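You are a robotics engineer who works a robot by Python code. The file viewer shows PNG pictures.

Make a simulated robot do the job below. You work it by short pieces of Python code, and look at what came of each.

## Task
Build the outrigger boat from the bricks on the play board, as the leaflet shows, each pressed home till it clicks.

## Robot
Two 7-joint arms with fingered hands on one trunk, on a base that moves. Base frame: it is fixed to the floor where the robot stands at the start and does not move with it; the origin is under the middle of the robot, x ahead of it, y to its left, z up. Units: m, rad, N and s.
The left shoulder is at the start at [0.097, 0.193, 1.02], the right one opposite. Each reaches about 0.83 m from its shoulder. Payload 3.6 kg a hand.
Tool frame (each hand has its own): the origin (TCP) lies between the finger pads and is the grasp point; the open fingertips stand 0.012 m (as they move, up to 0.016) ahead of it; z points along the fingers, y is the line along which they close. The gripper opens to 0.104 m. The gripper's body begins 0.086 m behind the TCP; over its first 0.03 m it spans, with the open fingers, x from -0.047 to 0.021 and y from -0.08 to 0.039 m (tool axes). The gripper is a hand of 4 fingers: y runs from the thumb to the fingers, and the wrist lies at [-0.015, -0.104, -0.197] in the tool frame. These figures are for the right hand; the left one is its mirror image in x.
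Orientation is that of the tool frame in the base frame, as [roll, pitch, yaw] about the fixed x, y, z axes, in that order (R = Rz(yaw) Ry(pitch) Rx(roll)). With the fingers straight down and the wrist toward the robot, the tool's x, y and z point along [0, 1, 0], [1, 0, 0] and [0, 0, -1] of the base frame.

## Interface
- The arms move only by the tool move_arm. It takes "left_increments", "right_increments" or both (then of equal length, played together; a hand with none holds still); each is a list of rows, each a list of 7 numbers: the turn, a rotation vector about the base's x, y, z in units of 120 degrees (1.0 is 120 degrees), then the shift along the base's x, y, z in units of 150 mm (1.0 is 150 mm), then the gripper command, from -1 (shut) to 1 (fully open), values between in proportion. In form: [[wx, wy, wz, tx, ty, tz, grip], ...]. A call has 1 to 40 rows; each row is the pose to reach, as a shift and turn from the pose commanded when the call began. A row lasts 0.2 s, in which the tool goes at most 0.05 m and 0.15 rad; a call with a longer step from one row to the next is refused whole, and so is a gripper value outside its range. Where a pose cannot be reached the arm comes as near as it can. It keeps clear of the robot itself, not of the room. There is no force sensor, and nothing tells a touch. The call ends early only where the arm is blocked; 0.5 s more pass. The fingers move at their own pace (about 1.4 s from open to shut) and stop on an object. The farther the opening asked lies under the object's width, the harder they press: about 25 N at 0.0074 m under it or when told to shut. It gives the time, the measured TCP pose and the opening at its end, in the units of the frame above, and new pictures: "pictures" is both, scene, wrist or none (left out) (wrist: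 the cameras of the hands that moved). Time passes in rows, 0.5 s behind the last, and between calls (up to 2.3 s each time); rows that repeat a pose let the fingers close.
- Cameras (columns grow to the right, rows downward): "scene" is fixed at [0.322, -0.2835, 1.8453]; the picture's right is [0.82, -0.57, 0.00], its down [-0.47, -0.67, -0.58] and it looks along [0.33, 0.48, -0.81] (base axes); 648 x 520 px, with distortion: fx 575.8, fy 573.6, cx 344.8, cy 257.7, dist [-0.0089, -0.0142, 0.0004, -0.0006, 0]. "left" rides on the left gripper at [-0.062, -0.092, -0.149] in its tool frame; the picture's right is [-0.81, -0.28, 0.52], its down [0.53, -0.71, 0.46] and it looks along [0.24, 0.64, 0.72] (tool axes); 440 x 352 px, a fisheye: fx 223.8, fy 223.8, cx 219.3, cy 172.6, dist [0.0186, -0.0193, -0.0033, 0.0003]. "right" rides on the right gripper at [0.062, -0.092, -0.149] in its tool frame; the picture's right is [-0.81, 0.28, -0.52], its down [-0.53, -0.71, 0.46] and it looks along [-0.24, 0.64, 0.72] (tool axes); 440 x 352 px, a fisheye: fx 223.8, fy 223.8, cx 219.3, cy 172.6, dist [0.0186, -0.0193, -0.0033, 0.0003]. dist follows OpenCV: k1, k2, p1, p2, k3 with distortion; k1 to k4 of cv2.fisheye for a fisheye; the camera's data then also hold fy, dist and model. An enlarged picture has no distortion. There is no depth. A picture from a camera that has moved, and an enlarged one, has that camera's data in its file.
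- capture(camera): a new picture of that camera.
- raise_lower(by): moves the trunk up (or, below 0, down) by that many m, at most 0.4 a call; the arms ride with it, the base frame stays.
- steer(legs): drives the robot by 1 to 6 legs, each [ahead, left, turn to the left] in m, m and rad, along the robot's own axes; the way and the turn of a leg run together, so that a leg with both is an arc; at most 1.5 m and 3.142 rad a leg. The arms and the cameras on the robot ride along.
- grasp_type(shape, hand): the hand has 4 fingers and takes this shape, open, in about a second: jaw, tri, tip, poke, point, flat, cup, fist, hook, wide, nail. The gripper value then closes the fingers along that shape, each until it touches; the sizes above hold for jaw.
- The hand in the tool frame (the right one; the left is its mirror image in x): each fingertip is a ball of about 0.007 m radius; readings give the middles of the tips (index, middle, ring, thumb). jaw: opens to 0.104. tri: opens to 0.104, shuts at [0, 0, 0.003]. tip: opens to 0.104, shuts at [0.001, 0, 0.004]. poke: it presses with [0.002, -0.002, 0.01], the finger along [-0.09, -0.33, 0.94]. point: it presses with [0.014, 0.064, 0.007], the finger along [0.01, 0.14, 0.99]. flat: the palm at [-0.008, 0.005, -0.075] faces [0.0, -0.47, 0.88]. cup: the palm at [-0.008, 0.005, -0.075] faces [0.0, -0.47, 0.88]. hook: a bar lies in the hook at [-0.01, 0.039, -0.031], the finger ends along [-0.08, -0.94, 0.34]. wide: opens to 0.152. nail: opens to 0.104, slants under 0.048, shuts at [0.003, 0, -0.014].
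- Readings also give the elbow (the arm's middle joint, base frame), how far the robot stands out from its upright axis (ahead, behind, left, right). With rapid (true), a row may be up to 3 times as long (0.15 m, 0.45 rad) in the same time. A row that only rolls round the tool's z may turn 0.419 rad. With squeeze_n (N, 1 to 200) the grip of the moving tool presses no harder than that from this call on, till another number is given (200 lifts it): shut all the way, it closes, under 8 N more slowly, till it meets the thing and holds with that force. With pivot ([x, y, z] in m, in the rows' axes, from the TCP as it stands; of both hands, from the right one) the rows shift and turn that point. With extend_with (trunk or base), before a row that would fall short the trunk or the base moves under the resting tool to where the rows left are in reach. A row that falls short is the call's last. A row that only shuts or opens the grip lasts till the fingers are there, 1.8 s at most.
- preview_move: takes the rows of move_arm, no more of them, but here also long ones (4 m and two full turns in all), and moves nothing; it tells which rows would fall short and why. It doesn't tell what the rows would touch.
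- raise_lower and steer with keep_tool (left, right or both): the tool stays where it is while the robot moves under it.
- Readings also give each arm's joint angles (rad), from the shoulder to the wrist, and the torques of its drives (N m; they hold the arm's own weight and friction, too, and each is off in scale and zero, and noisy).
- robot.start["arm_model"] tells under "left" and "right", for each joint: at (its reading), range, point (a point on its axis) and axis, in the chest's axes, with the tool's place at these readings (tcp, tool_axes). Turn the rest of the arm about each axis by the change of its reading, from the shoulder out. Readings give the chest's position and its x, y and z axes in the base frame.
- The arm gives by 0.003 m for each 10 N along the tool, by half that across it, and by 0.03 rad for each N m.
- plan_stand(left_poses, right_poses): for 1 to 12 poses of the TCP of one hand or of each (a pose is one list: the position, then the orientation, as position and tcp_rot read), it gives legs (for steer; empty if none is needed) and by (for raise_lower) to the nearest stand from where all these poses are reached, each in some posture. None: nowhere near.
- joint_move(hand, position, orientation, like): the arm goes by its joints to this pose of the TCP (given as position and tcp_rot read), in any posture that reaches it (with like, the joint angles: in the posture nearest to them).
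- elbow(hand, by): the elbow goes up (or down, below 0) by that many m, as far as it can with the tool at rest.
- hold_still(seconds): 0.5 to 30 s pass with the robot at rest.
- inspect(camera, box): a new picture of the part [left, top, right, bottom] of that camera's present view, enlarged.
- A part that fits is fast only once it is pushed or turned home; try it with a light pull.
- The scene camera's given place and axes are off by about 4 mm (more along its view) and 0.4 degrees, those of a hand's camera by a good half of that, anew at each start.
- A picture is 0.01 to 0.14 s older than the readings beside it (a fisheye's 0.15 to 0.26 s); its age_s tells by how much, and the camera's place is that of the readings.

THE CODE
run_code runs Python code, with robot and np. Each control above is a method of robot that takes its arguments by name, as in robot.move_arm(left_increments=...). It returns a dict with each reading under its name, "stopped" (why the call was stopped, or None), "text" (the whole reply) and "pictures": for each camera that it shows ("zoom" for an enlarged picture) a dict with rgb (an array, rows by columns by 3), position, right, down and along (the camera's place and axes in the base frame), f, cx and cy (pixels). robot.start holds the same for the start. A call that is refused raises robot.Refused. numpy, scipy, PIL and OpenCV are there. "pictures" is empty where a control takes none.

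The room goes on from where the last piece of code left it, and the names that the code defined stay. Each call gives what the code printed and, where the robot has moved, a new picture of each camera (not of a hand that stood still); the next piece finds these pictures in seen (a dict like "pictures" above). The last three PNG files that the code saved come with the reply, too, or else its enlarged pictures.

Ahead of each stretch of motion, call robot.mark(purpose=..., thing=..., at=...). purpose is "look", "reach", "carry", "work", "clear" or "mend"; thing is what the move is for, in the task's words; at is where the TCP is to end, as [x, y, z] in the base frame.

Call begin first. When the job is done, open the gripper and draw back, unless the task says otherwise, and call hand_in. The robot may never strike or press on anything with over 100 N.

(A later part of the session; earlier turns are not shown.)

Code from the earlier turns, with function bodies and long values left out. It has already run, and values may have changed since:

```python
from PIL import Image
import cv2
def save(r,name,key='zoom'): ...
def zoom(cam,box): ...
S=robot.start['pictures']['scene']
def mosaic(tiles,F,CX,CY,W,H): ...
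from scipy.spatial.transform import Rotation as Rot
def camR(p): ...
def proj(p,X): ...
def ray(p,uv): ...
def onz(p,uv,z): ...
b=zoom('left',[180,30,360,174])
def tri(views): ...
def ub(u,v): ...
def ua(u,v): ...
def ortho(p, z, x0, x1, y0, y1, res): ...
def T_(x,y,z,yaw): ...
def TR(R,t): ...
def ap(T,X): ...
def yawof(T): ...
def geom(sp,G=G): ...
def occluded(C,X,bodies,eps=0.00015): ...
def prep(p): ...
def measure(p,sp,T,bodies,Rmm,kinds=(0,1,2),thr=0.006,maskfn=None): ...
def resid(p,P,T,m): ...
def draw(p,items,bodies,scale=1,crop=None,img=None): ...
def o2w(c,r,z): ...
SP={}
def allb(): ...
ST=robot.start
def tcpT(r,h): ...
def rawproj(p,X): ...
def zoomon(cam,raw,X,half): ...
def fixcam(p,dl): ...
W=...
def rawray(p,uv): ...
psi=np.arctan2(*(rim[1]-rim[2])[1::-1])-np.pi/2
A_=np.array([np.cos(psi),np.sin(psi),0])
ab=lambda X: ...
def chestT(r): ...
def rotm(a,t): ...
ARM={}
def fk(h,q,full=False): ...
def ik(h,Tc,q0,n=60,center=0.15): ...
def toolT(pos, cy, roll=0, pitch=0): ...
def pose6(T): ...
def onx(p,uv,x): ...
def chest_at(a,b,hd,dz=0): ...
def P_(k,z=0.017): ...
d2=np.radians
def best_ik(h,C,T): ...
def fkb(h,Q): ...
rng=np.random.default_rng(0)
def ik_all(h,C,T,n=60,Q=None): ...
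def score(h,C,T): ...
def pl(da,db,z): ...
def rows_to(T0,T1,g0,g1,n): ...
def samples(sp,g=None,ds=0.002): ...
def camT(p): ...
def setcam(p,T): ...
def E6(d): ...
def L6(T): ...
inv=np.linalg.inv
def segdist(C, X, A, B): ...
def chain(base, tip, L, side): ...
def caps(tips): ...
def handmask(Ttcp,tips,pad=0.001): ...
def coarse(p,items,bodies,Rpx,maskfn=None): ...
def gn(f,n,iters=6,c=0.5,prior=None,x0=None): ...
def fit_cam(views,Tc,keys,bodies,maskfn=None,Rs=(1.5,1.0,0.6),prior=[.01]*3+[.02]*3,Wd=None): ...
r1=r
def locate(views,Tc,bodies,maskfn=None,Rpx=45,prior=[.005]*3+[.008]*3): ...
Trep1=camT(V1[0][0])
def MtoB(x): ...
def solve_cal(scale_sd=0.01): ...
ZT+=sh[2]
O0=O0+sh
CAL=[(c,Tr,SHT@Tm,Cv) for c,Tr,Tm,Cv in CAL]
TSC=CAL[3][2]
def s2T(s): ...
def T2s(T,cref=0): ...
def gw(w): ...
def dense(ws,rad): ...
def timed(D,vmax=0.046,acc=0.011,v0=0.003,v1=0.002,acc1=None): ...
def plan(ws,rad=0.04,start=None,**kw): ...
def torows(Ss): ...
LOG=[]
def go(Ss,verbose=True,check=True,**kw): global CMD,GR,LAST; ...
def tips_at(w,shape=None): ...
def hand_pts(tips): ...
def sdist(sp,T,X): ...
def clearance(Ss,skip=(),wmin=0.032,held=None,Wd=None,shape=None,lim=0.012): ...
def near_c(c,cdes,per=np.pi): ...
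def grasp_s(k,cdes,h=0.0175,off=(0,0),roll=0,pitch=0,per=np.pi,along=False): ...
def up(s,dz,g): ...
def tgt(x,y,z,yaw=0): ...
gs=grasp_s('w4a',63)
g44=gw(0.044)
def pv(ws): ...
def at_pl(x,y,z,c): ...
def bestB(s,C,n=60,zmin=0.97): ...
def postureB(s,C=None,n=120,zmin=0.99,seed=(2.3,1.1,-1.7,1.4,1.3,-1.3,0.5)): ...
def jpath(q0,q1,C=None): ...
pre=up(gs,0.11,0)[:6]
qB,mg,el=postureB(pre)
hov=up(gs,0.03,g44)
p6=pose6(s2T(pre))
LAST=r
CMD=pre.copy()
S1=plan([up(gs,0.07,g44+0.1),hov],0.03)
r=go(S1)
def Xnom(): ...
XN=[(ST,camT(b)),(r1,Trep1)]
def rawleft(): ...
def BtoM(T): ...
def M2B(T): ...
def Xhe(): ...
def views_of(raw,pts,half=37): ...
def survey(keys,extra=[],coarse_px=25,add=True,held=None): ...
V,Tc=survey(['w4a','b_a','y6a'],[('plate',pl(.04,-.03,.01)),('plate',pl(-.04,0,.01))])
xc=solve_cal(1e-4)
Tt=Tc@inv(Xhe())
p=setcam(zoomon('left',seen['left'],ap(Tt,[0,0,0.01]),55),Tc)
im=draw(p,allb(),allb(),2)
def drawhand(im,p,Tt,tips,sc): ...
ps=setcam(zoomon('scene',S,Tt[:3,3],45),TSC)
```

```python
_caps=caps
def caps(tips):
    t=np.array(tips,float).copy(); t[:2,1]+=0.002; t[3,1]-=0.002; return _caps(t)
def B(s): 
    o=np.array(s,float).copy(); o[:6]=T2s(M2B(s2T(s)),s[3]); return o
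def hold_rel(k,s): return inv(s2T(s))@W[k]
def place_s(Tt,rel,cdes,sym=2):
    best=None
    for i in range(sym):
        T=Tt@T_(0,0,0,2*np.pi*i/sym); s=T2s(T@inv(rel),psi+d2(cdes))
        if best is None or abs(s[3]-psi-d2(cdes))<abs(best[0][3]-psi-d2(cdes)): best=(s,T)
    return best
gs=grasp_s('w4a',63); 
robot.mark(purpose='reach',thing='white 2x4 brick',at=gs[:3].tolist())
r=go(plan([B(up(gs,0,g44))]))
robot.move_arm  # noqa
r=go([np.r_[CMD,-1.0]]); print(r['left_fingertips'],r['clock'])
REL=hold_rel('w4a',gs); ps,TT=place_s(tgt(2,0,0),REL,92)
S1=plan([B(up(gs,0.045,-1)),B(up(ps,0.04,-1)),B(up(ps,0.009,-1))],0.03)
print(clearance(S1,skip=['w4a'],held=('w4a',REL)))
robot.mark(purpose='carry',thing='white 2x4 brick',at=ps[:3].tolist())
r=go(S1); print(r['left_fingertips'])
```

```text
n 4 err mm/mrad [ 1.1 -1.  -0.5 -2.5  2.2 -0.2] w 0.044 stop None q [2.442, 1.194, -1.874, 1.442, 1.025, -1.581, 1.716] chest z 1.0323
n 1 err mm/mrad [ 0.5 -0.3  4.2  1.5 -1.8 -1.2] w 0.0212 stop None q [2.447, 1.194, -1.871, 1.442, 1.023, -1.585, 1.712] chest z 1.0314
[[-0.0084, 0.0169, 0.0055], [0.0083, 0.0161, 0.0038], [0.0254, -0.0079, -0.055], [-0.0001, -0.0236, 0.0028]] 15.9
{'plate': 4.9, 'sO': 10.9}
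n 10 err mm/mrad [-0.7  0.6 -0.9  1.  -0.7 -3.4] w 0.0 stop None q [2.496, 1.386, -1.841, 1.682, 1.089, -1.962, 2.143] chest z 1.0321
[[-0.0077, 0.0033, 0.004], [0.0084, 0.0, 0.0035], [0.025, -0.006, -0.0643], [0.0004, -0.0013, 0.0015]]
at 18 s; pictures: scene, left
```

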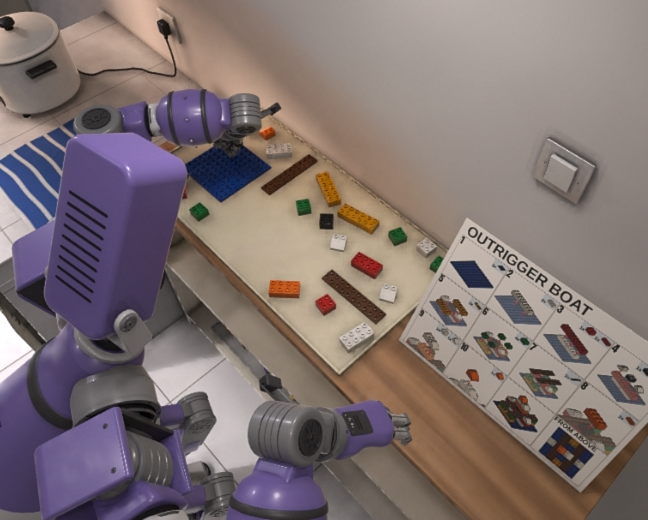

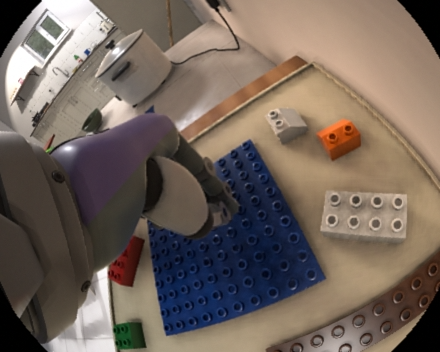

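```python
def fit_part(views,k,T0,bodies_fn,dof='planar',Rs=(2,1.2,0.7),prior=None,kinds=(0,1,2),coarse_px=0):
    # views: list of (pic with corrected pose, maskfn)
    sp=SP[k]; P=samples(sp)[0]
    Ctr=TR(np.eye(3),[0,0,0.012])
    def Tof(x): return T0@Ctr@E6(x)@inv(Ctr)
    if prior is None: prior=[.01,.01,1e-6,1e-6,1e-6,.1] if dof=='planar' else [.004,.004,.004,.1,.1,.1]
    x=np.zeros(6)
    if coarse_px:
        obs=[(p,proj(p,ap(T0,[0,0,.015]))[0]+coarse(p,[(sp,T0)],bodies_fn(T0),coarse_px,mk)[0]) for p,mk in views]
        def f0(x):
            r=np.concatenate([proj(p,ap(Tof(x),[0,0,.015]))[0]-u for p,u in obs]); return r,np.full(len(r),.3)
        x,_,_=gn(f0,6,3,c=100,prior=list(prior[:3])+[1e-6]*3)
    for Rmm in Rs:
        T=Tof(x); ms=[(p,measure(p,sp,T,bodies_fn(T),Rmm,kinds=kinds,maskfn=mk)) for p,mk in views]; w=np.concatenate([m['w'] for _,m in ms])
        def f(x): return np.concatenate([resid(p,P,Tof(x),m) for p,m in ms]),w
        x,Cv,r=gn(f,6,c=max(0.5,0.25*Rmm*ms[0][1]['ppm']*(Rmm>0.9)),prior=prior,x0=x)
    return Tof(x),np.sqrt(np.diag(Cv)),r
def others(k): return lambda T:[(SP[j],W[j]) for j in W if j!=k]+[(SP[k],T)]
V,Tc=survey(['sA','sO','b_a'],[('plate',pl(.05,-.04,.01)),('plate',pl(-.04,-.04,.01))]); xc=solve_cal(1e-4)
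ps_=setcam(zoomon('scene',S,W['w4a'][:3,3],54),TSC); pl_=setcam(zoomon('left',seen['left'],W['w4a'][:3,3],55),Tc)
T,sd,rr=fit_part([(ps_,None),(pl_,None)],'w4a',W['w4a'],others('w4a'),Rs=(3,3,2,1.2,.7),coarse_px=40); print(L6(inv(W['w4a'])@T).round(4),np.median(abs(rr)),len(rr)); W['w4a']=T
Image.fromarray(draw(pl_,allb(),allb(),2)).save('z1.png')
Tt=Tc@inv(Xhe()); p=setcam(zoomon('left',seen['left'],ap(Tt,[0,0,0.0]),45),Tc)
Image.fromarray(drawhand(cv2.resize(p['rgb'],None,fx=2,fy=2,interpolation=cv2.INTER_CUBIC),p,Tt,LAST['left_fingertips'],2)).save('z2.png')
print(LOG[-2][2]['text'])
```

```text
survey med 0.21 1461 vs pred [-1.6  0.9 -0.1 -1.1 -0.2 -1. ]
M->B [-1.43  1.12 -0.4   0.32 -0.09  1.31  0.  ] [0.51 0.53 1.4  0.55 0.54 1.36 0.1 ]
dL [-0.29  1.66 -0.47  0.22 -0.97 -3.08] [0.8  0.8  1.07 0.89 0.84 1.15]
dR [-1.19 -0.38  0.   -0.57 -3.98 -0.45] dS [ 2.84 -0.38 -7.03 -6.04 -2.42 -1.  ] chi2 24.280407193170248
[ 0.002  -0.0101 -0.      0.      0.     -0.1677] 0.25640481870701726 472
clock: 15.9
left_position: [0.7878, 0.6851, 0.83]
left_tcp_rot: [3.14, 0.002, 2.825]
left_width: 0.0212
left_shape: tri
left_fingertips: [[-0.0084, 0.0169, 0.0055], [0.0083, 0.0161, 0.0038], [0.0254, -0.0079, -0.055], [-0.0001, -0.0236, 0.0028]]
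left_joint angles: [2.447, 1.194, -1.871, 1.442, 1.023, -1.585, 1.712]
left_joint torques: [9.24, -3.24, 5.04, 0.14, 0.51, 0.27, -0.01]
left_elbow: [0.4711, 0.6875, 1.0443]
right_position: [0.4942, -0.0778, 0.9892]
right_tcp_rot: [3.14, 0.0, 1.365]
right_width: 0.1036
right_shape: jaw
right_fingertips: [[0.0069, 0.0575, 0.0031], [-0.0116, 0.059, 0.0037], [-0.0281, 0.0592, 0.0005], [-0.0003, -0.0585, 0.002]]
right_joint angles: [2.492, 1.403, -1.168, 2.335, -1.587, 1.641, -2.224]
right_joint torques: [5.4, -2.28, 5.63, -2.76, -0.57, -0.46, 0.07]
right_elbow: [0.2019, -0.248, 1.0531]
left joints allow a turn about the tool's z of: [2.443, -1.047]
trunk travel left (down, up): [-0.247, 0.289]
robot x, y, heading: [0.1399, 0.2694, -0.208]
stands out: [0.615, 0.292, 0.593, 0.564]
chest position: [0.2199, 0.2557, 1.0314]
chest axes: [[0.7831, -0.1642, -0.5998], [0.2053, 0.9787, 0.0002], [0.587, -0.1233, 0.8002]]
at 18 s; pictures: z1.png, z2.png
```

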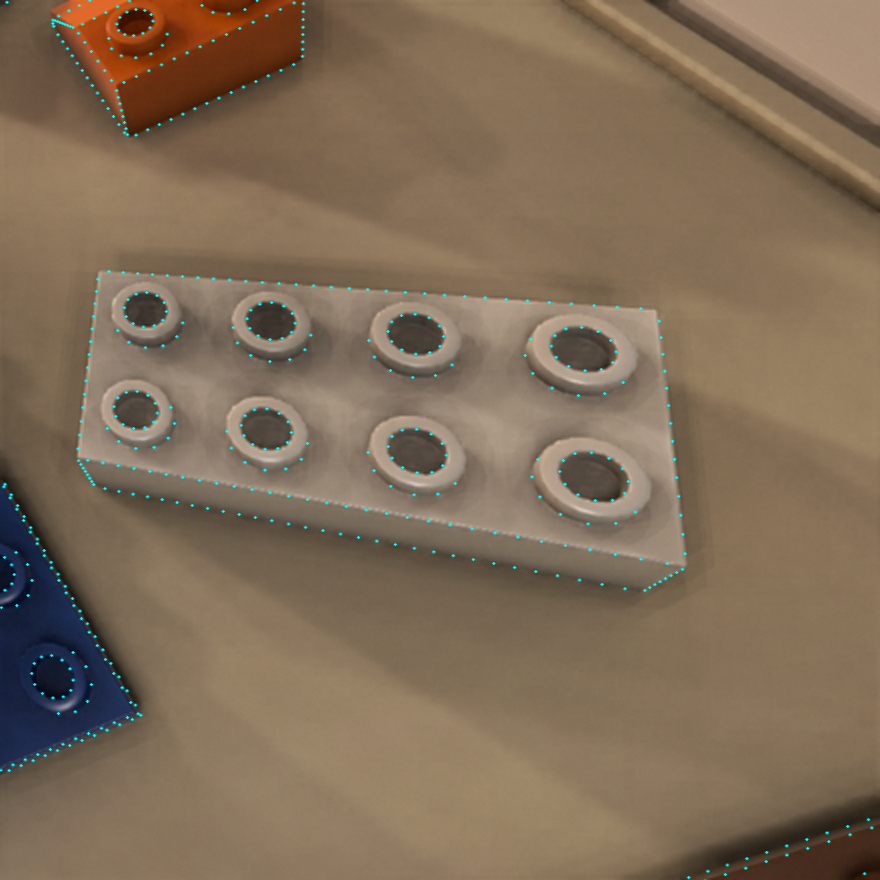

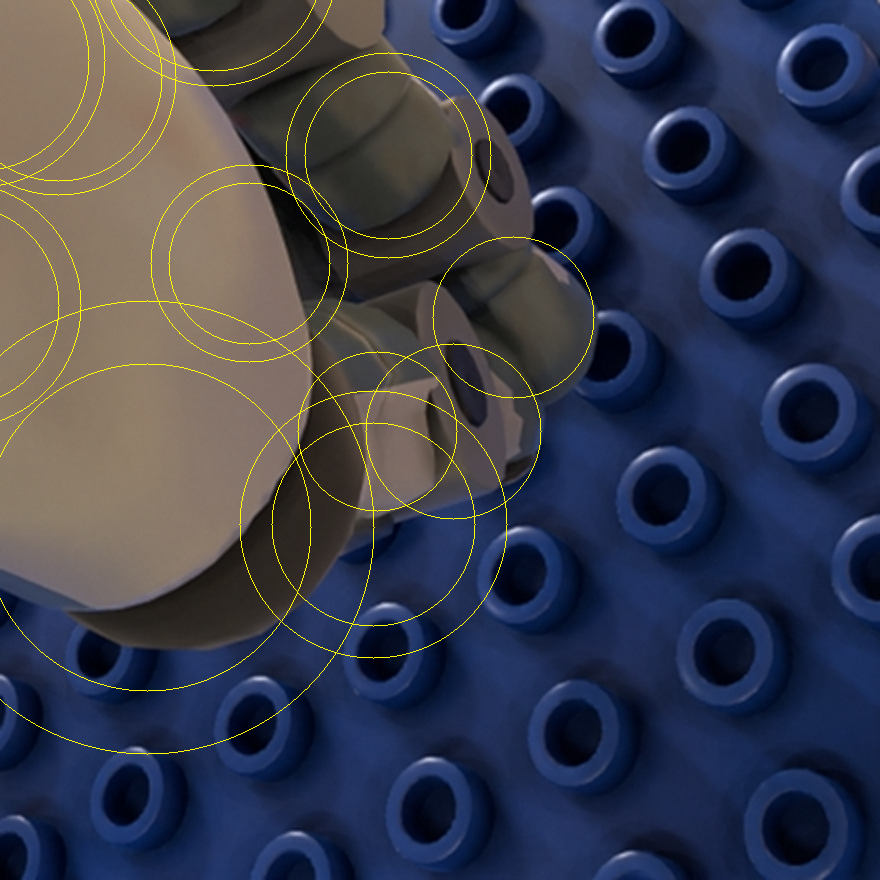

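```python
for c,e,r_ in LOG: print(r_['clock'],r_['left_width'],r_['left_fingertips'],r_['left_joint torques'],(e*1e3).round(1))
ps=setcam(zoomon('scene',S,Tt[:3,3],27),TSC); Image.fromarray(np.hstack([ps['rgb'],drawhand(ps['rgb'].copy(),ps,Tt,LAST['left_fingertips'],1)])).save('z1.png')
print(T2s(Tt,CMD[3]),CMD)
```

```text
13.5 0.043 [[-0.008, 0.0264, 0.0036], [0.0084, 0.0267, 0.0034], [0.0254, -0.0076, -0.0564], [-0.001, -0.0281, 0.0037]] [12.54, -3.13, 6.54, -0.69, -0.55, 0.03, 0.06] [ 0.1  0.2  0.   2.   2.  -0.6]
14.6 0.044 [[-0.0082, 0.0295, 0.0044], [0.0087, 0.0283, 0.0035], [0.0254, -0.0079, -0.055], [0.0001, -0.029, 0.0028]] [12.89, -2.8, 6.4, -0.56, -0.66, -0.04, 0.08] [ 1.1 -1.  -0.5 -2.5  2.2 -0.2]
15.9 0.0212 [[-0.0084, 0.0169, 0.0055], [0.0083, 0.0161, 0.0038], [0.0254, -0.0079, -0.055], [-0.0001, -0.0236, 0.0028]] [9.24, -3.24, 5.04, 0.14, 0.51, 0.27, -0.01] [ 0.5 -0.3  4.2  1.5 -1.8 -1.2]
18.4 0.0 [[-0.0077, 0.0033, 0.004], [0.0084, 0.0, 0.0035], [0.025, -0.006, -0.0643], [0.0004, -0.0013, 0.0015]] [10.06, -3.13, 6.71, -0.66, -0.44, -0.3, -0.02] [-0.7  0.6 -0.9  1.  -0.7 -3.4]
[ 6.83525860e-01  7.11937984e-01  8.40724195e-01  1.75281727e+00
 -6.70681468e-04 -3.37708415e-03] [ 6.82364481e-01  7.12640939e-01  8.40986785e-01  1.75443091e+00
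 -3.45379397e-04 -2.17951198e-04]
at 18 s; pictures: z1.png
```

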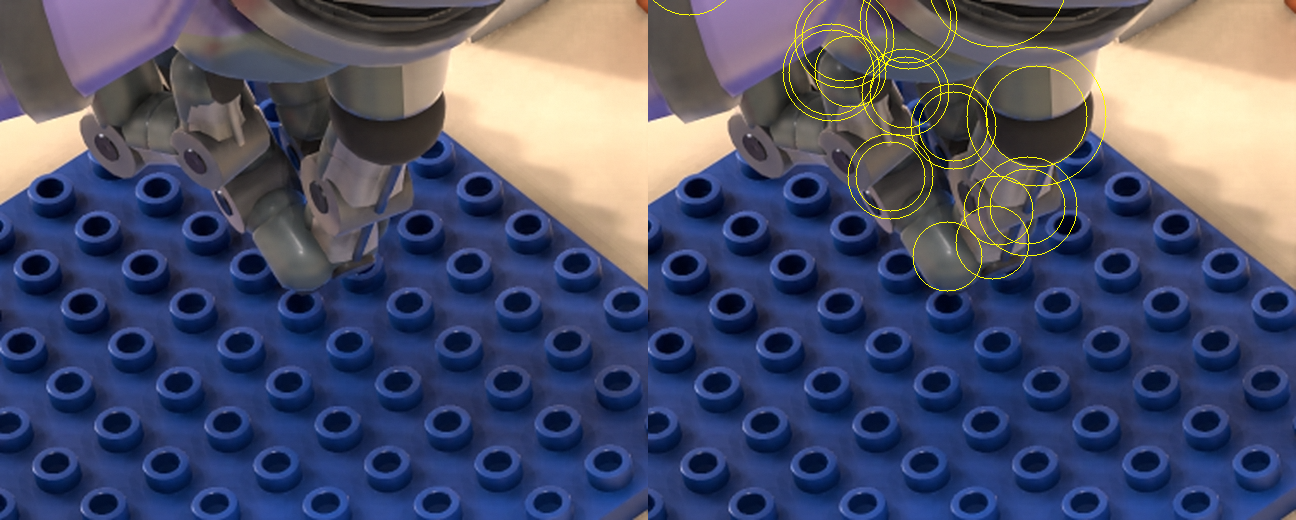

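```python
def caps(tips):
    t=np.array(tips,float).copy(); t[:2,1]+=0.0005; t[3,1]-=0.0005; return _caps(t)
gs=grasp_s('w4a',55,h=0.0148)
S1=plan([np.r_[CMD[:2],gs[2]+0.045,CMD[3:],gw(0.02)],B(up(gs,0.045,g44)),B(up(gs,0.025,g44)),B(up(gs,0,g44))],0.025); print(clearance(S1,wmin=0))
robot.mark(purpose='mend',thing='white 2x4 brick',at=gs[:3].tolist())
r=go(S1); print(r['left_fingertips'],r['left_joint torques'])
r=go([np.r_[CMD,-1.0]],squeeze_n=8); print(r['left_fingertips'],r['left_joint torques'],r['clock'])
def snap(name='z1.png',half=50,z=0.0,items=None,Tc=None,sc=2):
    raw=rawleft(); Tc=BtoM(camT(raw)@E6(xc[7:13])) if Tc is None else Tc; Tt=Tc@inv(Xhe())
    p=setcam(zoomon('left',raw,ap(camT(raw)@inv(Xnom()),[-0.005,0,z]),half),Tc)
    Image.fromarray(draw(p,items if items is not None else [],allb(),sc)).save(name); return p,Tt
def snapS(X,name='z2.png',half=27,items=None,sc=1.5):
    p=setcam(zoomon('scene',S,X,half),TSC); Image.fromarray(draw(p,items if items is not None else [],allb(),sc)).save(name); return p
snap(items=[(SP['w4a'],W['w4a'])]); snapS(W['w4a'][:3,3]+[0,0,.02],items=[(SP['w4a'],W['w4a'])])
```

```text
{'w4a': 5.5, 'sO': 11.5}
n 12 err mm/mrad [ 0.2 -0.   0.7  2.4  4.9 -1.3] w 0.0417 stop None q [2.44, 1.244, -1.868, 1.525, 1.0, -1.506, 1.609] chest z 1.0323
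[[-0.0087, 0.0298, 0.004], [0.0082, 0.0287, 0.0039], [0.025, -0.0069, -0.0555], [0.0012, -0.0287, 0.0034]] [12.52, -3.1, 6.82, -0.76, -0.55, 0.04, 0.03]
n 1 err mm/mrad [ 1.   0.5  1.8  1.4  0.9 -3.3] w 0.0183 stop None q [2.445, 1.244, -1.864, 1.525, 0.997, -1.508, 1.606] chest z 1.0324
[[-0.01, 0.0151, 0.0058], [0.0086, 0.016, 0.0057], [0.025, -0.0069, -0.0555], [-0.0001, -0.0234, 0.004]] [9.1, -3.18, 4.66, 0.44, 0.53, 0.02, -0.07] 22.4
at 22 s; pictures: scene, left, z1.png, z2.png
```

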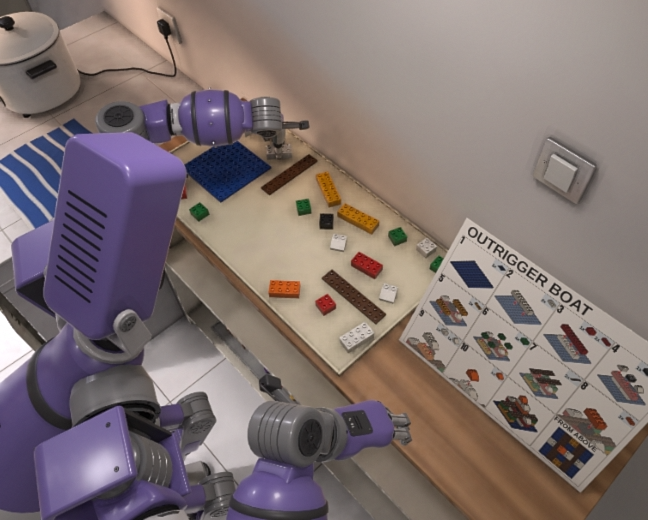

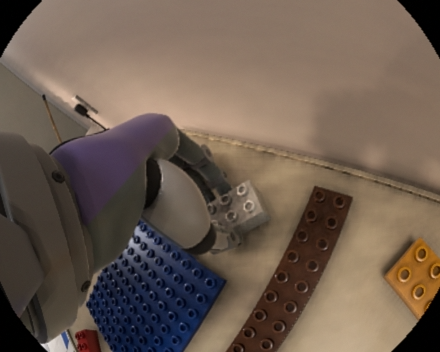

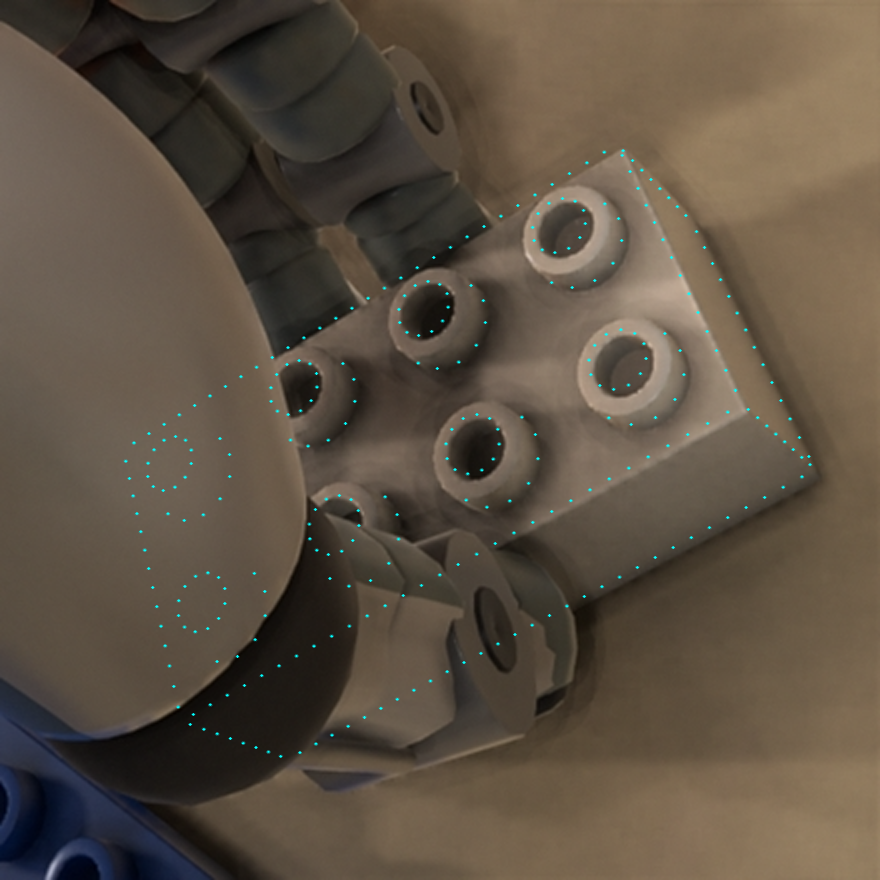

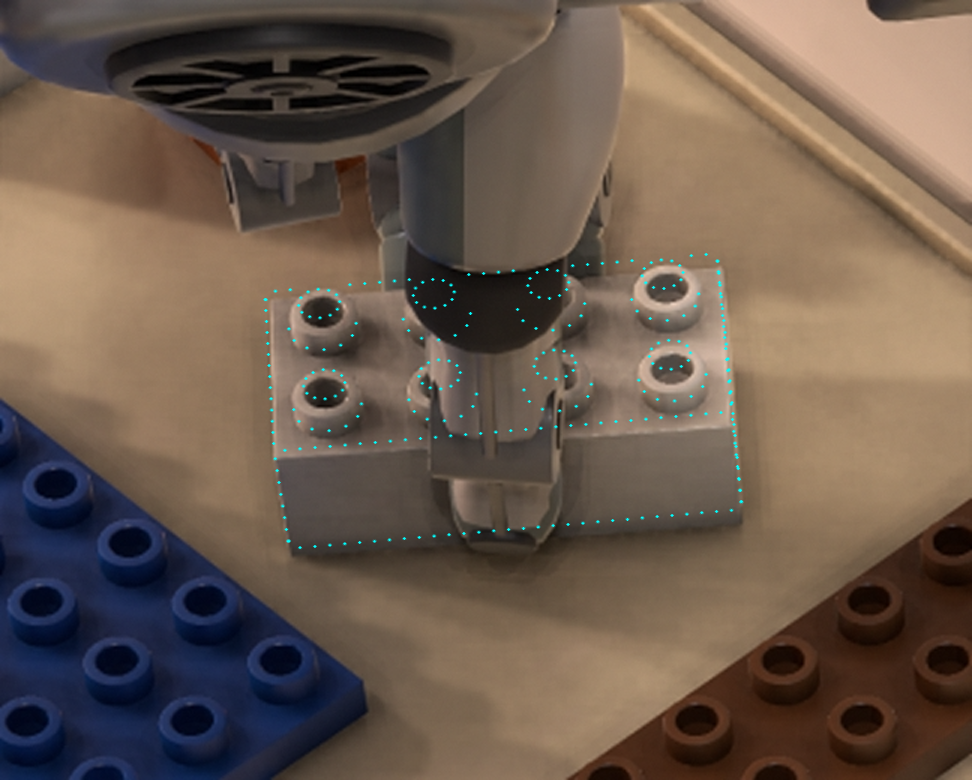

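```python
rc=robot.capture(camera='left'); print([k for k in rc])
V,Tc=survey(['b_a','y6a'],[('plate',pl(.05,-.04,.01)),('plate',pl(-.02,-.04,.01))],add=False,coarse_px=0)
Tt=Tc@inv(Xhe()); mk=handmask(Tt,LAST['left_fingertips'],0.002)
pl_=setcam(zoomon('left',seen['left'],W['w4a'][:3,3]+[0,0,.015],45),Tc); ps_=setcam(zoomon('scene',S,W['w4a'][:3,3],40),TSC)
T,sd,rr=fit_part([(pl_,mk),(ps_,mk)],'w4a',W['w4a'],others('w4a'),dof='free',Rs=(2.5,2,1.2,.7)); print((L6(inv(W['w4a'])@T)*1e3).round(1),(sd*1e3).round(2),np.median(abs(rr)),len(rr))
print('tips in brick',(ap(inv(T)@Tt,LAST['left_fingertips'])*1e3).round(1)); print('tool',(T2s(Tt,CMD[3])-CMD).round(4))
Image.fromarray(drawhand(draw(pl_,[(SP['w4a'],T)],others('w4a')(T),2),pl_,Tt,LAST['left_fingertips'],2)).save('z1.png')
pr=zoom('left',[190,160,240,210]); Image.fromarray(np.clip((cv2.resize(pr['rgb'],None,fx=2,fy=2,interpolation=cv2.INTER_CUBIC)/255.)**0.6*255,0,255).astype(np.uint8)).save('z2.png')
```

```text
['stopped', 'text', 'taken', 'pictures']
survey med 0.18 1924 vs pred [ 0.3  0.5  0.9 -0.9 -1.3 -0.8]
[ 0.1 -0.6 -1.   1.7 -6.3 -9.3] [0.02 0.05 0.07 1.55 1.28 1.05] 0.5961136393473921 293
tips in brick [[  9.   16.5  12.2]
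 [ -9.6  17.2  12.4]
 [-25.4  -5.9  73.6]
 [ -0.4 -22.1  14. ]]
tool [ 0.0013 -0.0002  0.0026  0.0015 -0.0009 -0.0015]
at 22 s; pictures: z1.png, z2.png
```

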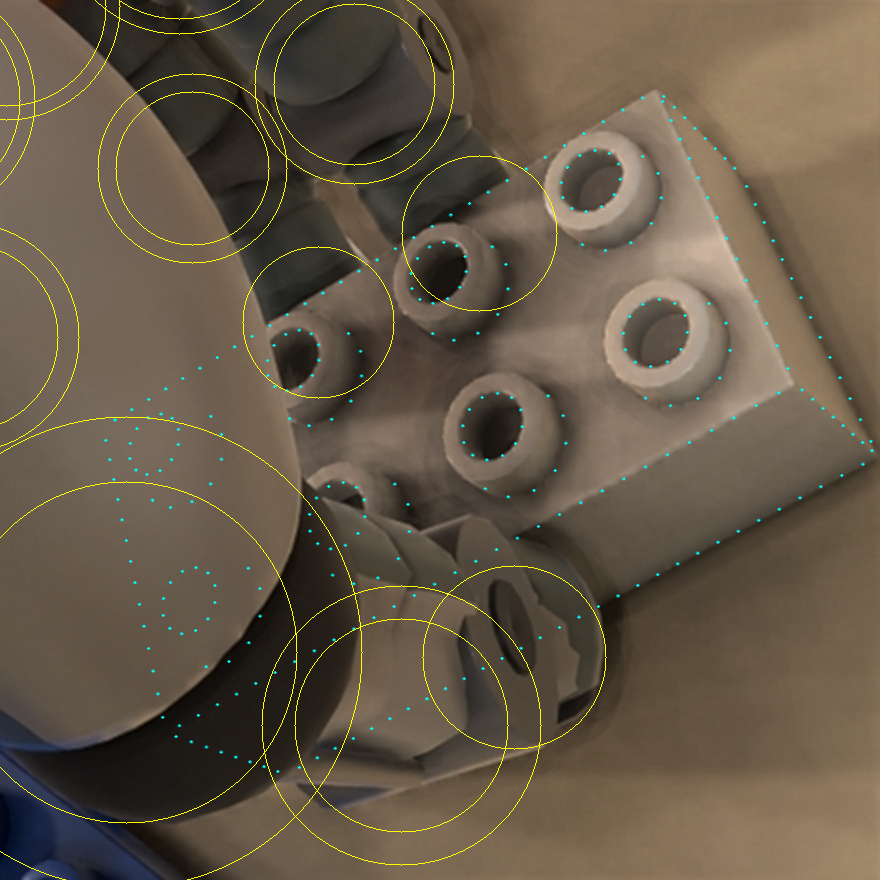

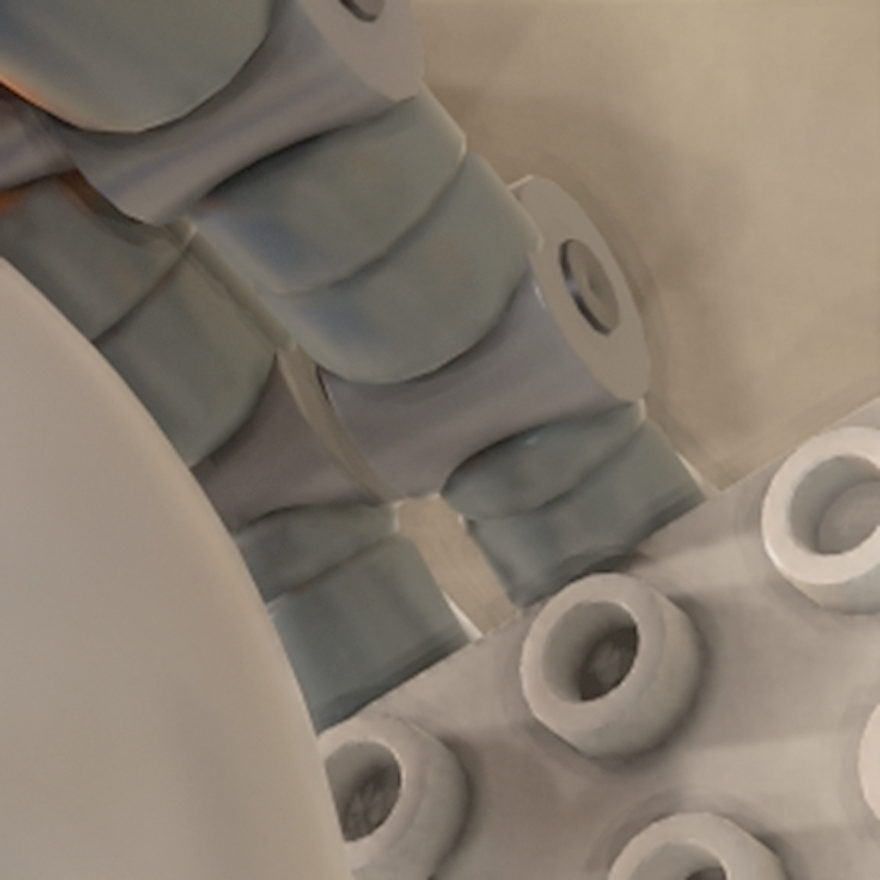

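```python
pS=setcam(zoomon('scene',S,ap(Tt,[0,0,-0.005]),16),TSC); Image.fromarray(np.clip((cv2.resize(pS['rgb'],None,fx=1.5,fy=1.5,interpolation=cv2.INTER_CUBIC)/255.)**0.6*255,0,255).astype(np.uint8)).save('z1.png')
pr2=setcam(zoom('left',[175,135,235,195]),Tc); Image.fromarray(np.clip((cv2.resize(pr2['rgb'],None,fx=2,fy=2,interpolation=cv2.INTER_CUBIC)/255.)**0.6*255,0,255).astype(np.uint8)).save('z2.png')
pr=setcam(pr,Tc); Tti=inv(Tt)
for nm,p,u in[('DIP',pr,(295,143)),('thIP',pl_,(256.5,313))]:
    c=ap(Tti,p['position']); d=Tti[:3,:3]@ray(p,u)[0]
    print(nm,[(c+d*(x-c[0])/d[0]).round(4) for x in(-0.019,-0.018,-0.017,-0.016,-0.012,-0.011,-0.010,-0.009)])
```

```text
DIP [array([-0.019 ,  0.022 , -0.0133]), array([-0.018 ,  0.0247, -0.01  ]), array([-0.017 ,  0.0275, -0.0068]), array([-0.016 ,  0.0302, -0.0036]), array([-0.012 ,  0.0412,  0.0094]), array([-0.011 ,  0.044 ,  0.0126]), array([-0.01  ,  0.0467,  0.0158]), array([-0.009 ,  0.0495,  0.0191])]
thIP [array([-0.019 , -0.0431, -0.042 ]), array([-0.018 , -0.0419, -0.0394]), array([-0.017 , -0.0407, -0.0369]), array([-0.016 , -0.0395, -0.0343]), array([-0.012 , -0.0347, -0.0241]), array([-0.011 , -0.0335, -0.0216]), array([-0.01  , -0.0323, -0.0191]), array([-0.009 , -0.0311, -0.0165])]
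at 22 s; pictures: z1.png, z2.png
```

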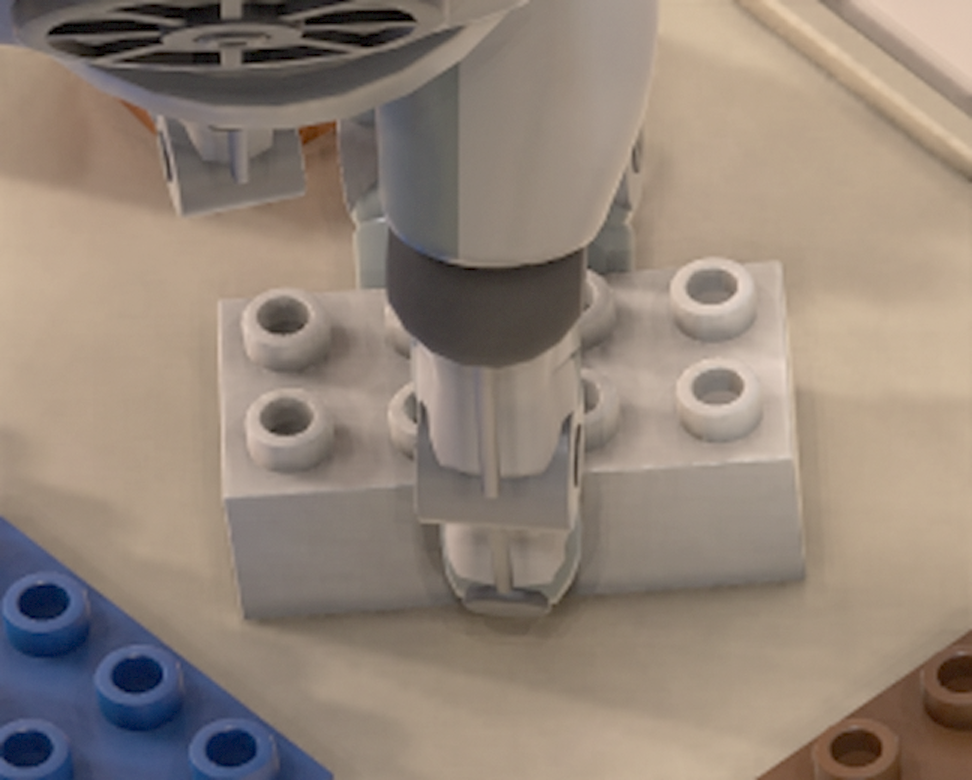

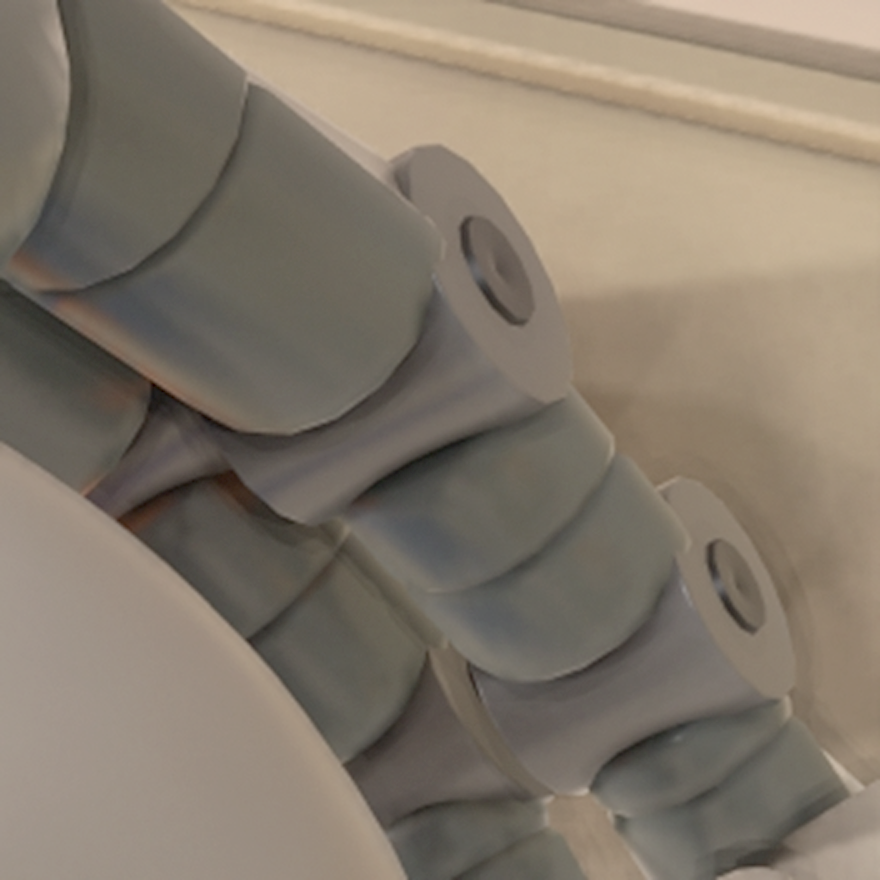

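```python
r=go([np.r_[CMD,-1.0]]*2,squeeze_n=3); print(r['left_fingertips'],r['left_joint torques'],r['clock'])
def inhand(k,T0,struct,Rs=(2.5,2,1.2,.7),use_scene=False,name='z1.png',coarse_px=0):
    V,Tc=survey(struct[0],struct[1],add=False,coarse_px=coarse_px)
    Tt=Tc@inv(Xhe()); mk=handmask(Tt,LAST['left_fingertips'],0.002); raw=rawleft()
    pl_=setcam(zoomon('left',raw,T0[:3,3]+[0,0,.015],45),Tc); vs=[(pl_,mk)]
    if use_scene: vs.append((setcam(zoomon('scene',S,T0[:3,3],40),TSC),mk))
    T,sd,rr=fit_part(vs,k,T0,others(k),dof='free',Rs=Rs); print('part moved',(L6(inv(T0)@T)*1e3).round(1),(sd*1e3).round(2),np.median(abs(rr)).round(2),len(rr))
    print('tips in brick',(ap(inv(T)@Tt,LAST['left_fingertips'])*1e3).round(1)[[0,1,3]].tolist()); print('tool-cmd',((T2s(Tt,CMD[3])-CMD)*1e3).round(1))
    Image.fromarray(drawhand(draw(pl_,[(SP[k],T)],others(k)(T),2),pl_,Tt,LAST['left_fingertips'],2)).save(name)
    return T,Tt
T,Tt=inhand('w4a',W['w4a'],(['b_a','y6a'],[('plate',pl(.05,-.04,.01)),('plate',pl(-.02,-.04,.01))]))
snapS(W['w4a'][:3,3]+[0,0,.02],items=[(SP['w4a'],T)])
```

```text
n 2 err mm/mrad [ 0.2  1.3  2.8  1.4  2.9 -3.3] w 0.0185 stop None q [2.443, 1.244, -1.864, 1.525, 0.997, -1.508, 1.607] chest z 1.0324
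[[-0.0102, 0.0157, 0.0044], [0.0079, 0.0156, 0.004], [0.0241, -0.0068, -0.0615], [-0.0001, -0.0212, 0.0028]] [9.11, -3.13, 4.89, 0.28, 0.43, 0.17, -0.04] 23.3
survey med 0.19 1933 vs pred [-1.   0.5  0.5  0.4  0.4 -0.5]
part moved [ -0.1  -1.8  -0.1   4.1   9.  -18.2] [0.03 0.08 0.13 1.58 1.44 1.1 ] 0.32 129
tips in brick [[9.1, 18.5, 12.6], [-8.9, 18.0, 12.8], [-0.2, -18.6, 14.1]]
tool-cmd [ 1.4 -0.3  2.3  1.3 -0.6 -2.1]
at 23 s; pictures: scene, z1.png, z2.png
```

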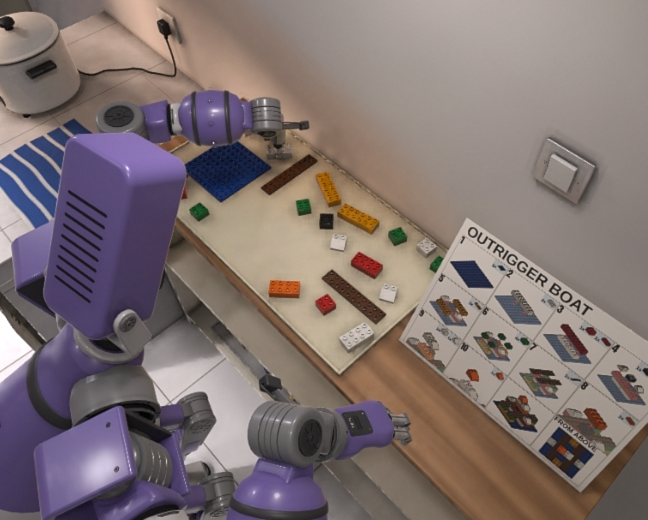

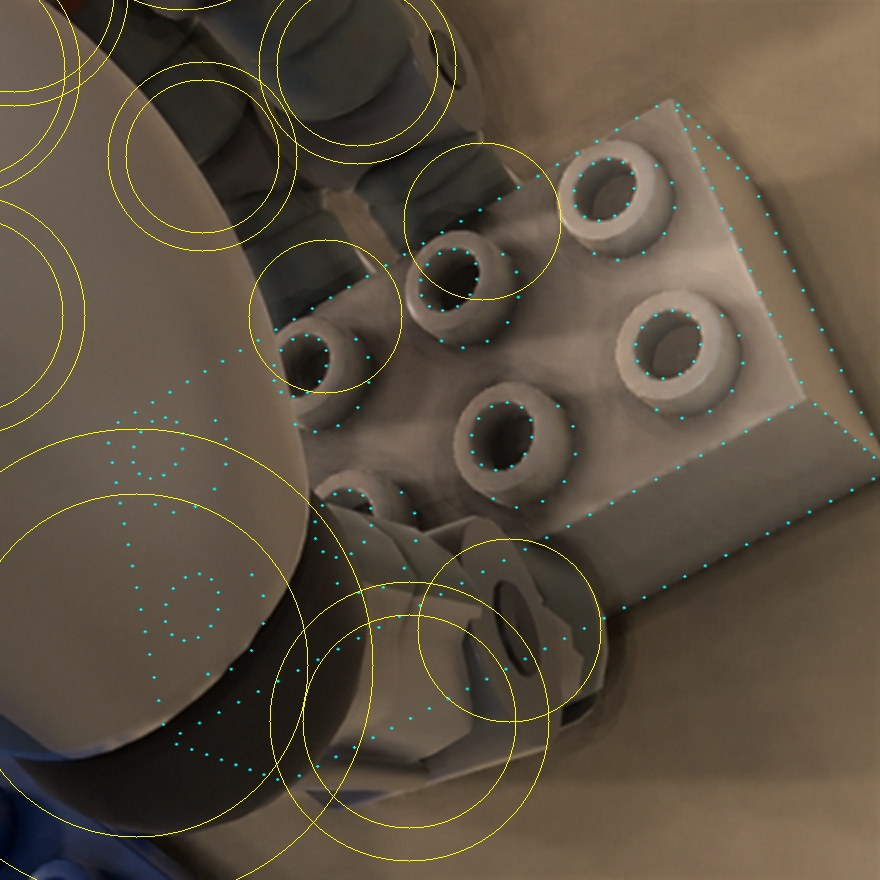

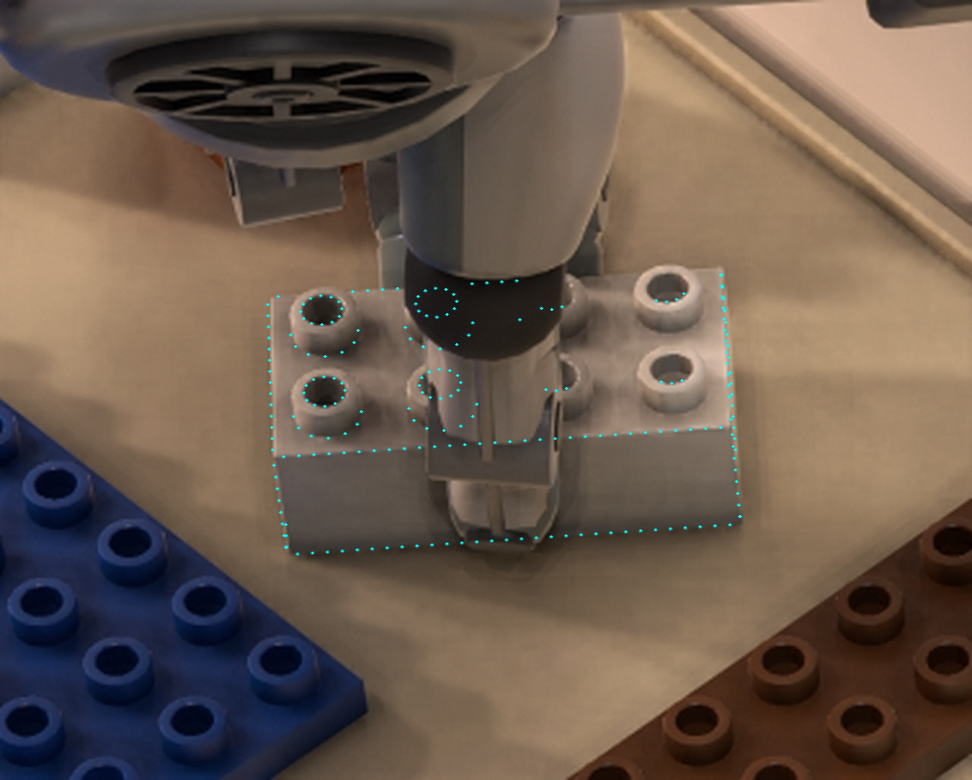

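```python
r=go([np.r_[CMD,gw(0.0285)]],squeeze_n=12); print(r['left_fingertips'],r['left_joint torques'],r['clock'])
T,Tt=inhand('w4a',T,(['b_a','y6a'],[('plate',pl(.05,-.04,.01)),('plate',pl(-.02,-.04,.01))]))
snapS(W['w4a'][:3,3]+[0,0,.02],items=[(SP['w4a'],T)])
```

```text
n 1 err mm/mrad [ 0.4  0.7 -0.7  1.4  2.9 -0.3] w 0.0286 stop None q [2.44, 1.244, -1.868, 1.527, 1.0, -1.506, 1.609] chest z 1.0323
[[-0.0097, 0.0211, 0.0037], [0.0086, 0.021, 0.0042], [0.0246, -0.0065, -0.0553], [0.0002, -0.0239, 0.004]] [11.5, -3.39, 6.57, -0.81, -0.53, 0.07, 0.07] 24.1
survey med 0.77 1619 vs pred [ 1.   0.2  0.3  0.7 -4.7  3. ]
part moved [ 0.8  0.6 -0.3  0.3 39.2 23.1] [0.05 0.08 0.12 1.46 3.13 1.94] 0.42 133
tips in brick [[9.2, 22.1, 11.3], [-9.0, 22.1, 10.0], [-0.8, -22.8, 10.7]]
tool-cmd [ 2.1 -1.7 -0.2 -1.1  5.5 -2.2]
at 24 s; pictures: scene, left, z1.png, z2.png
```

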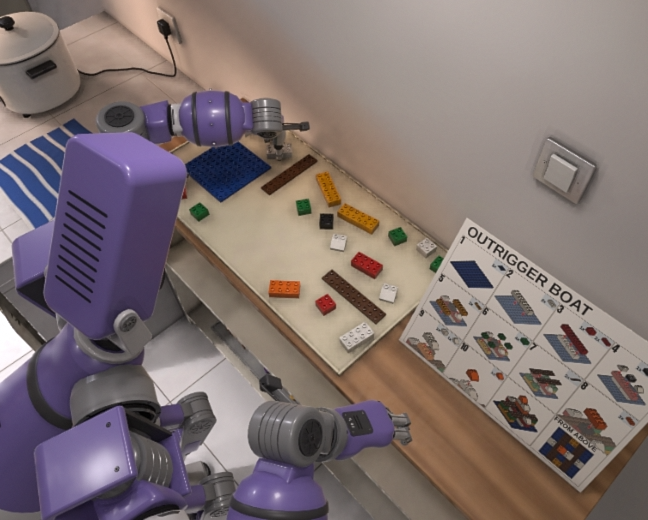

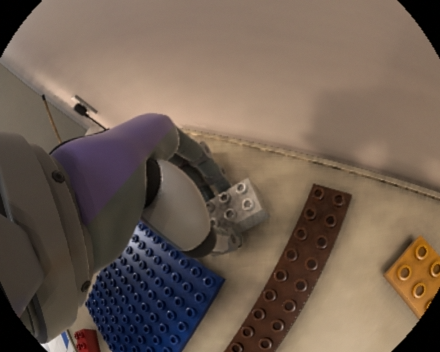

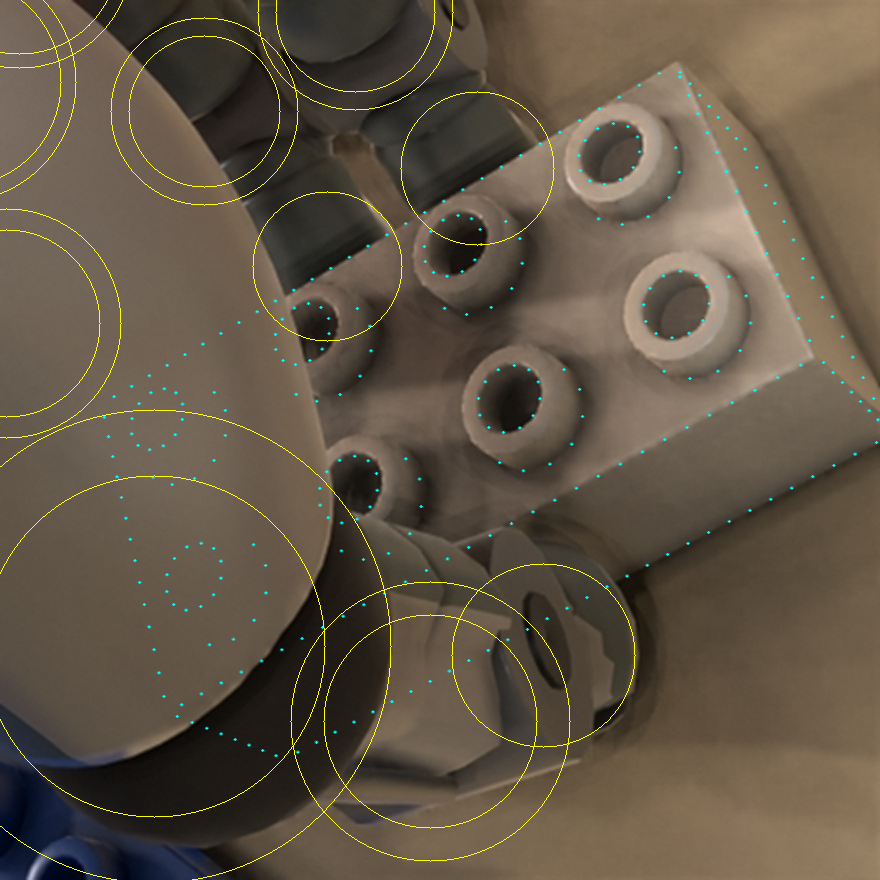

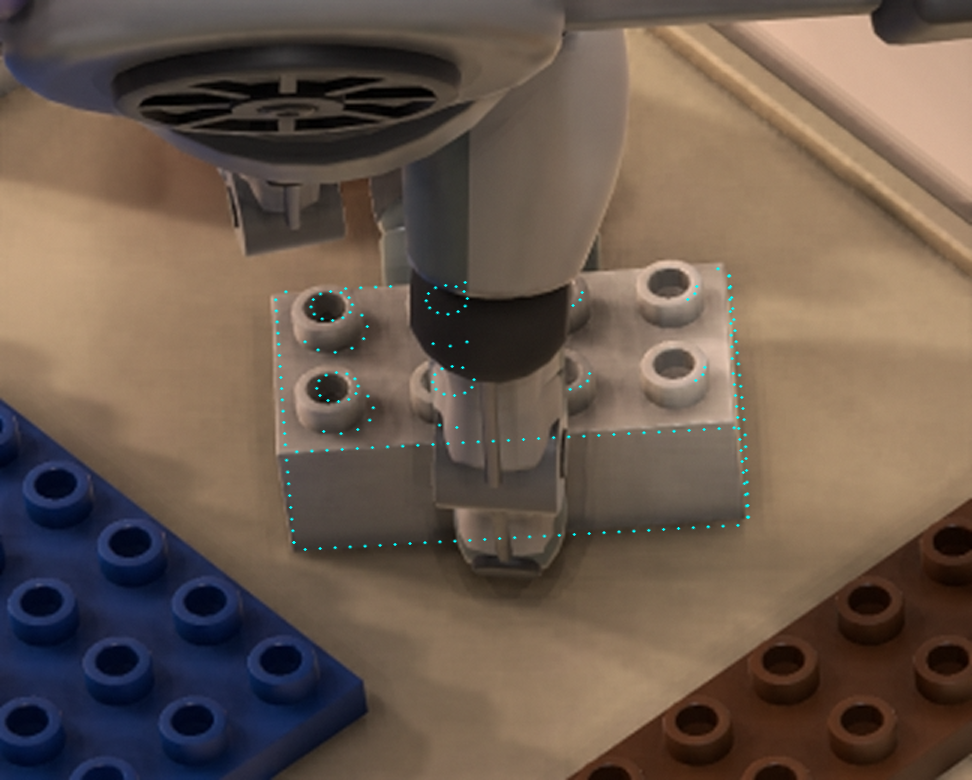

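```python
r=go([np.r_[CMD,gw(0.025)]]); print(r['left_fingertips'],r['left_joint torques'],r['clock'])
T,Tt=inhand('w4a',T_(*T[:2,3],ZT,yawof(T)),(['b_a','y6a'],[('plate',pl(.05,-.04,.01)),('plate',pl(-.02,-.04,.01))]),coarse_px=20)
snapS(W['w4a'][:3,3]+[0,0,.02],items=[(SP['w4a'],T)])
```

```text
n 1 err mm/mrad [ 0.7 -0.4  1.6  1.4  1.9 -1.3] w 0.0255 stop None q [2.443, 1.244, -1.866, 1.525, 0.997, -1.508, 1.607] chest z 1.0324
[[-0.0078, 0.0186, 0.0042], [0.0093, 0.0185, 0.0043], [0.0251, -0.0073, -0.0609], [-0.001, -0.0188, 0.0033]] [9.71, -2.99, 5.58, 0.06, 0.38, 0.21, -0.01] 25.2
survey med 0.19 1905 vs pred [-0.1 -0.4  1.3  2.2 -0.3 -0.6]
part moved [-0.2  2.6 -0.3  2.4  6.3 14.4] [0.03 0.08 0.12 1.54 1.42 1.1 ] 0.33 138
tips in brick [[6.9, 17.8, 12.2], [-10.2, 18.0, 12.0], [-0.6, -19.5, 13.0]]
tool-cmd [ 1.4 -0.3  1.6  1.   0.1 -1.9]
at 25 s; pictures: scene, left, z1.png, z2.png
```

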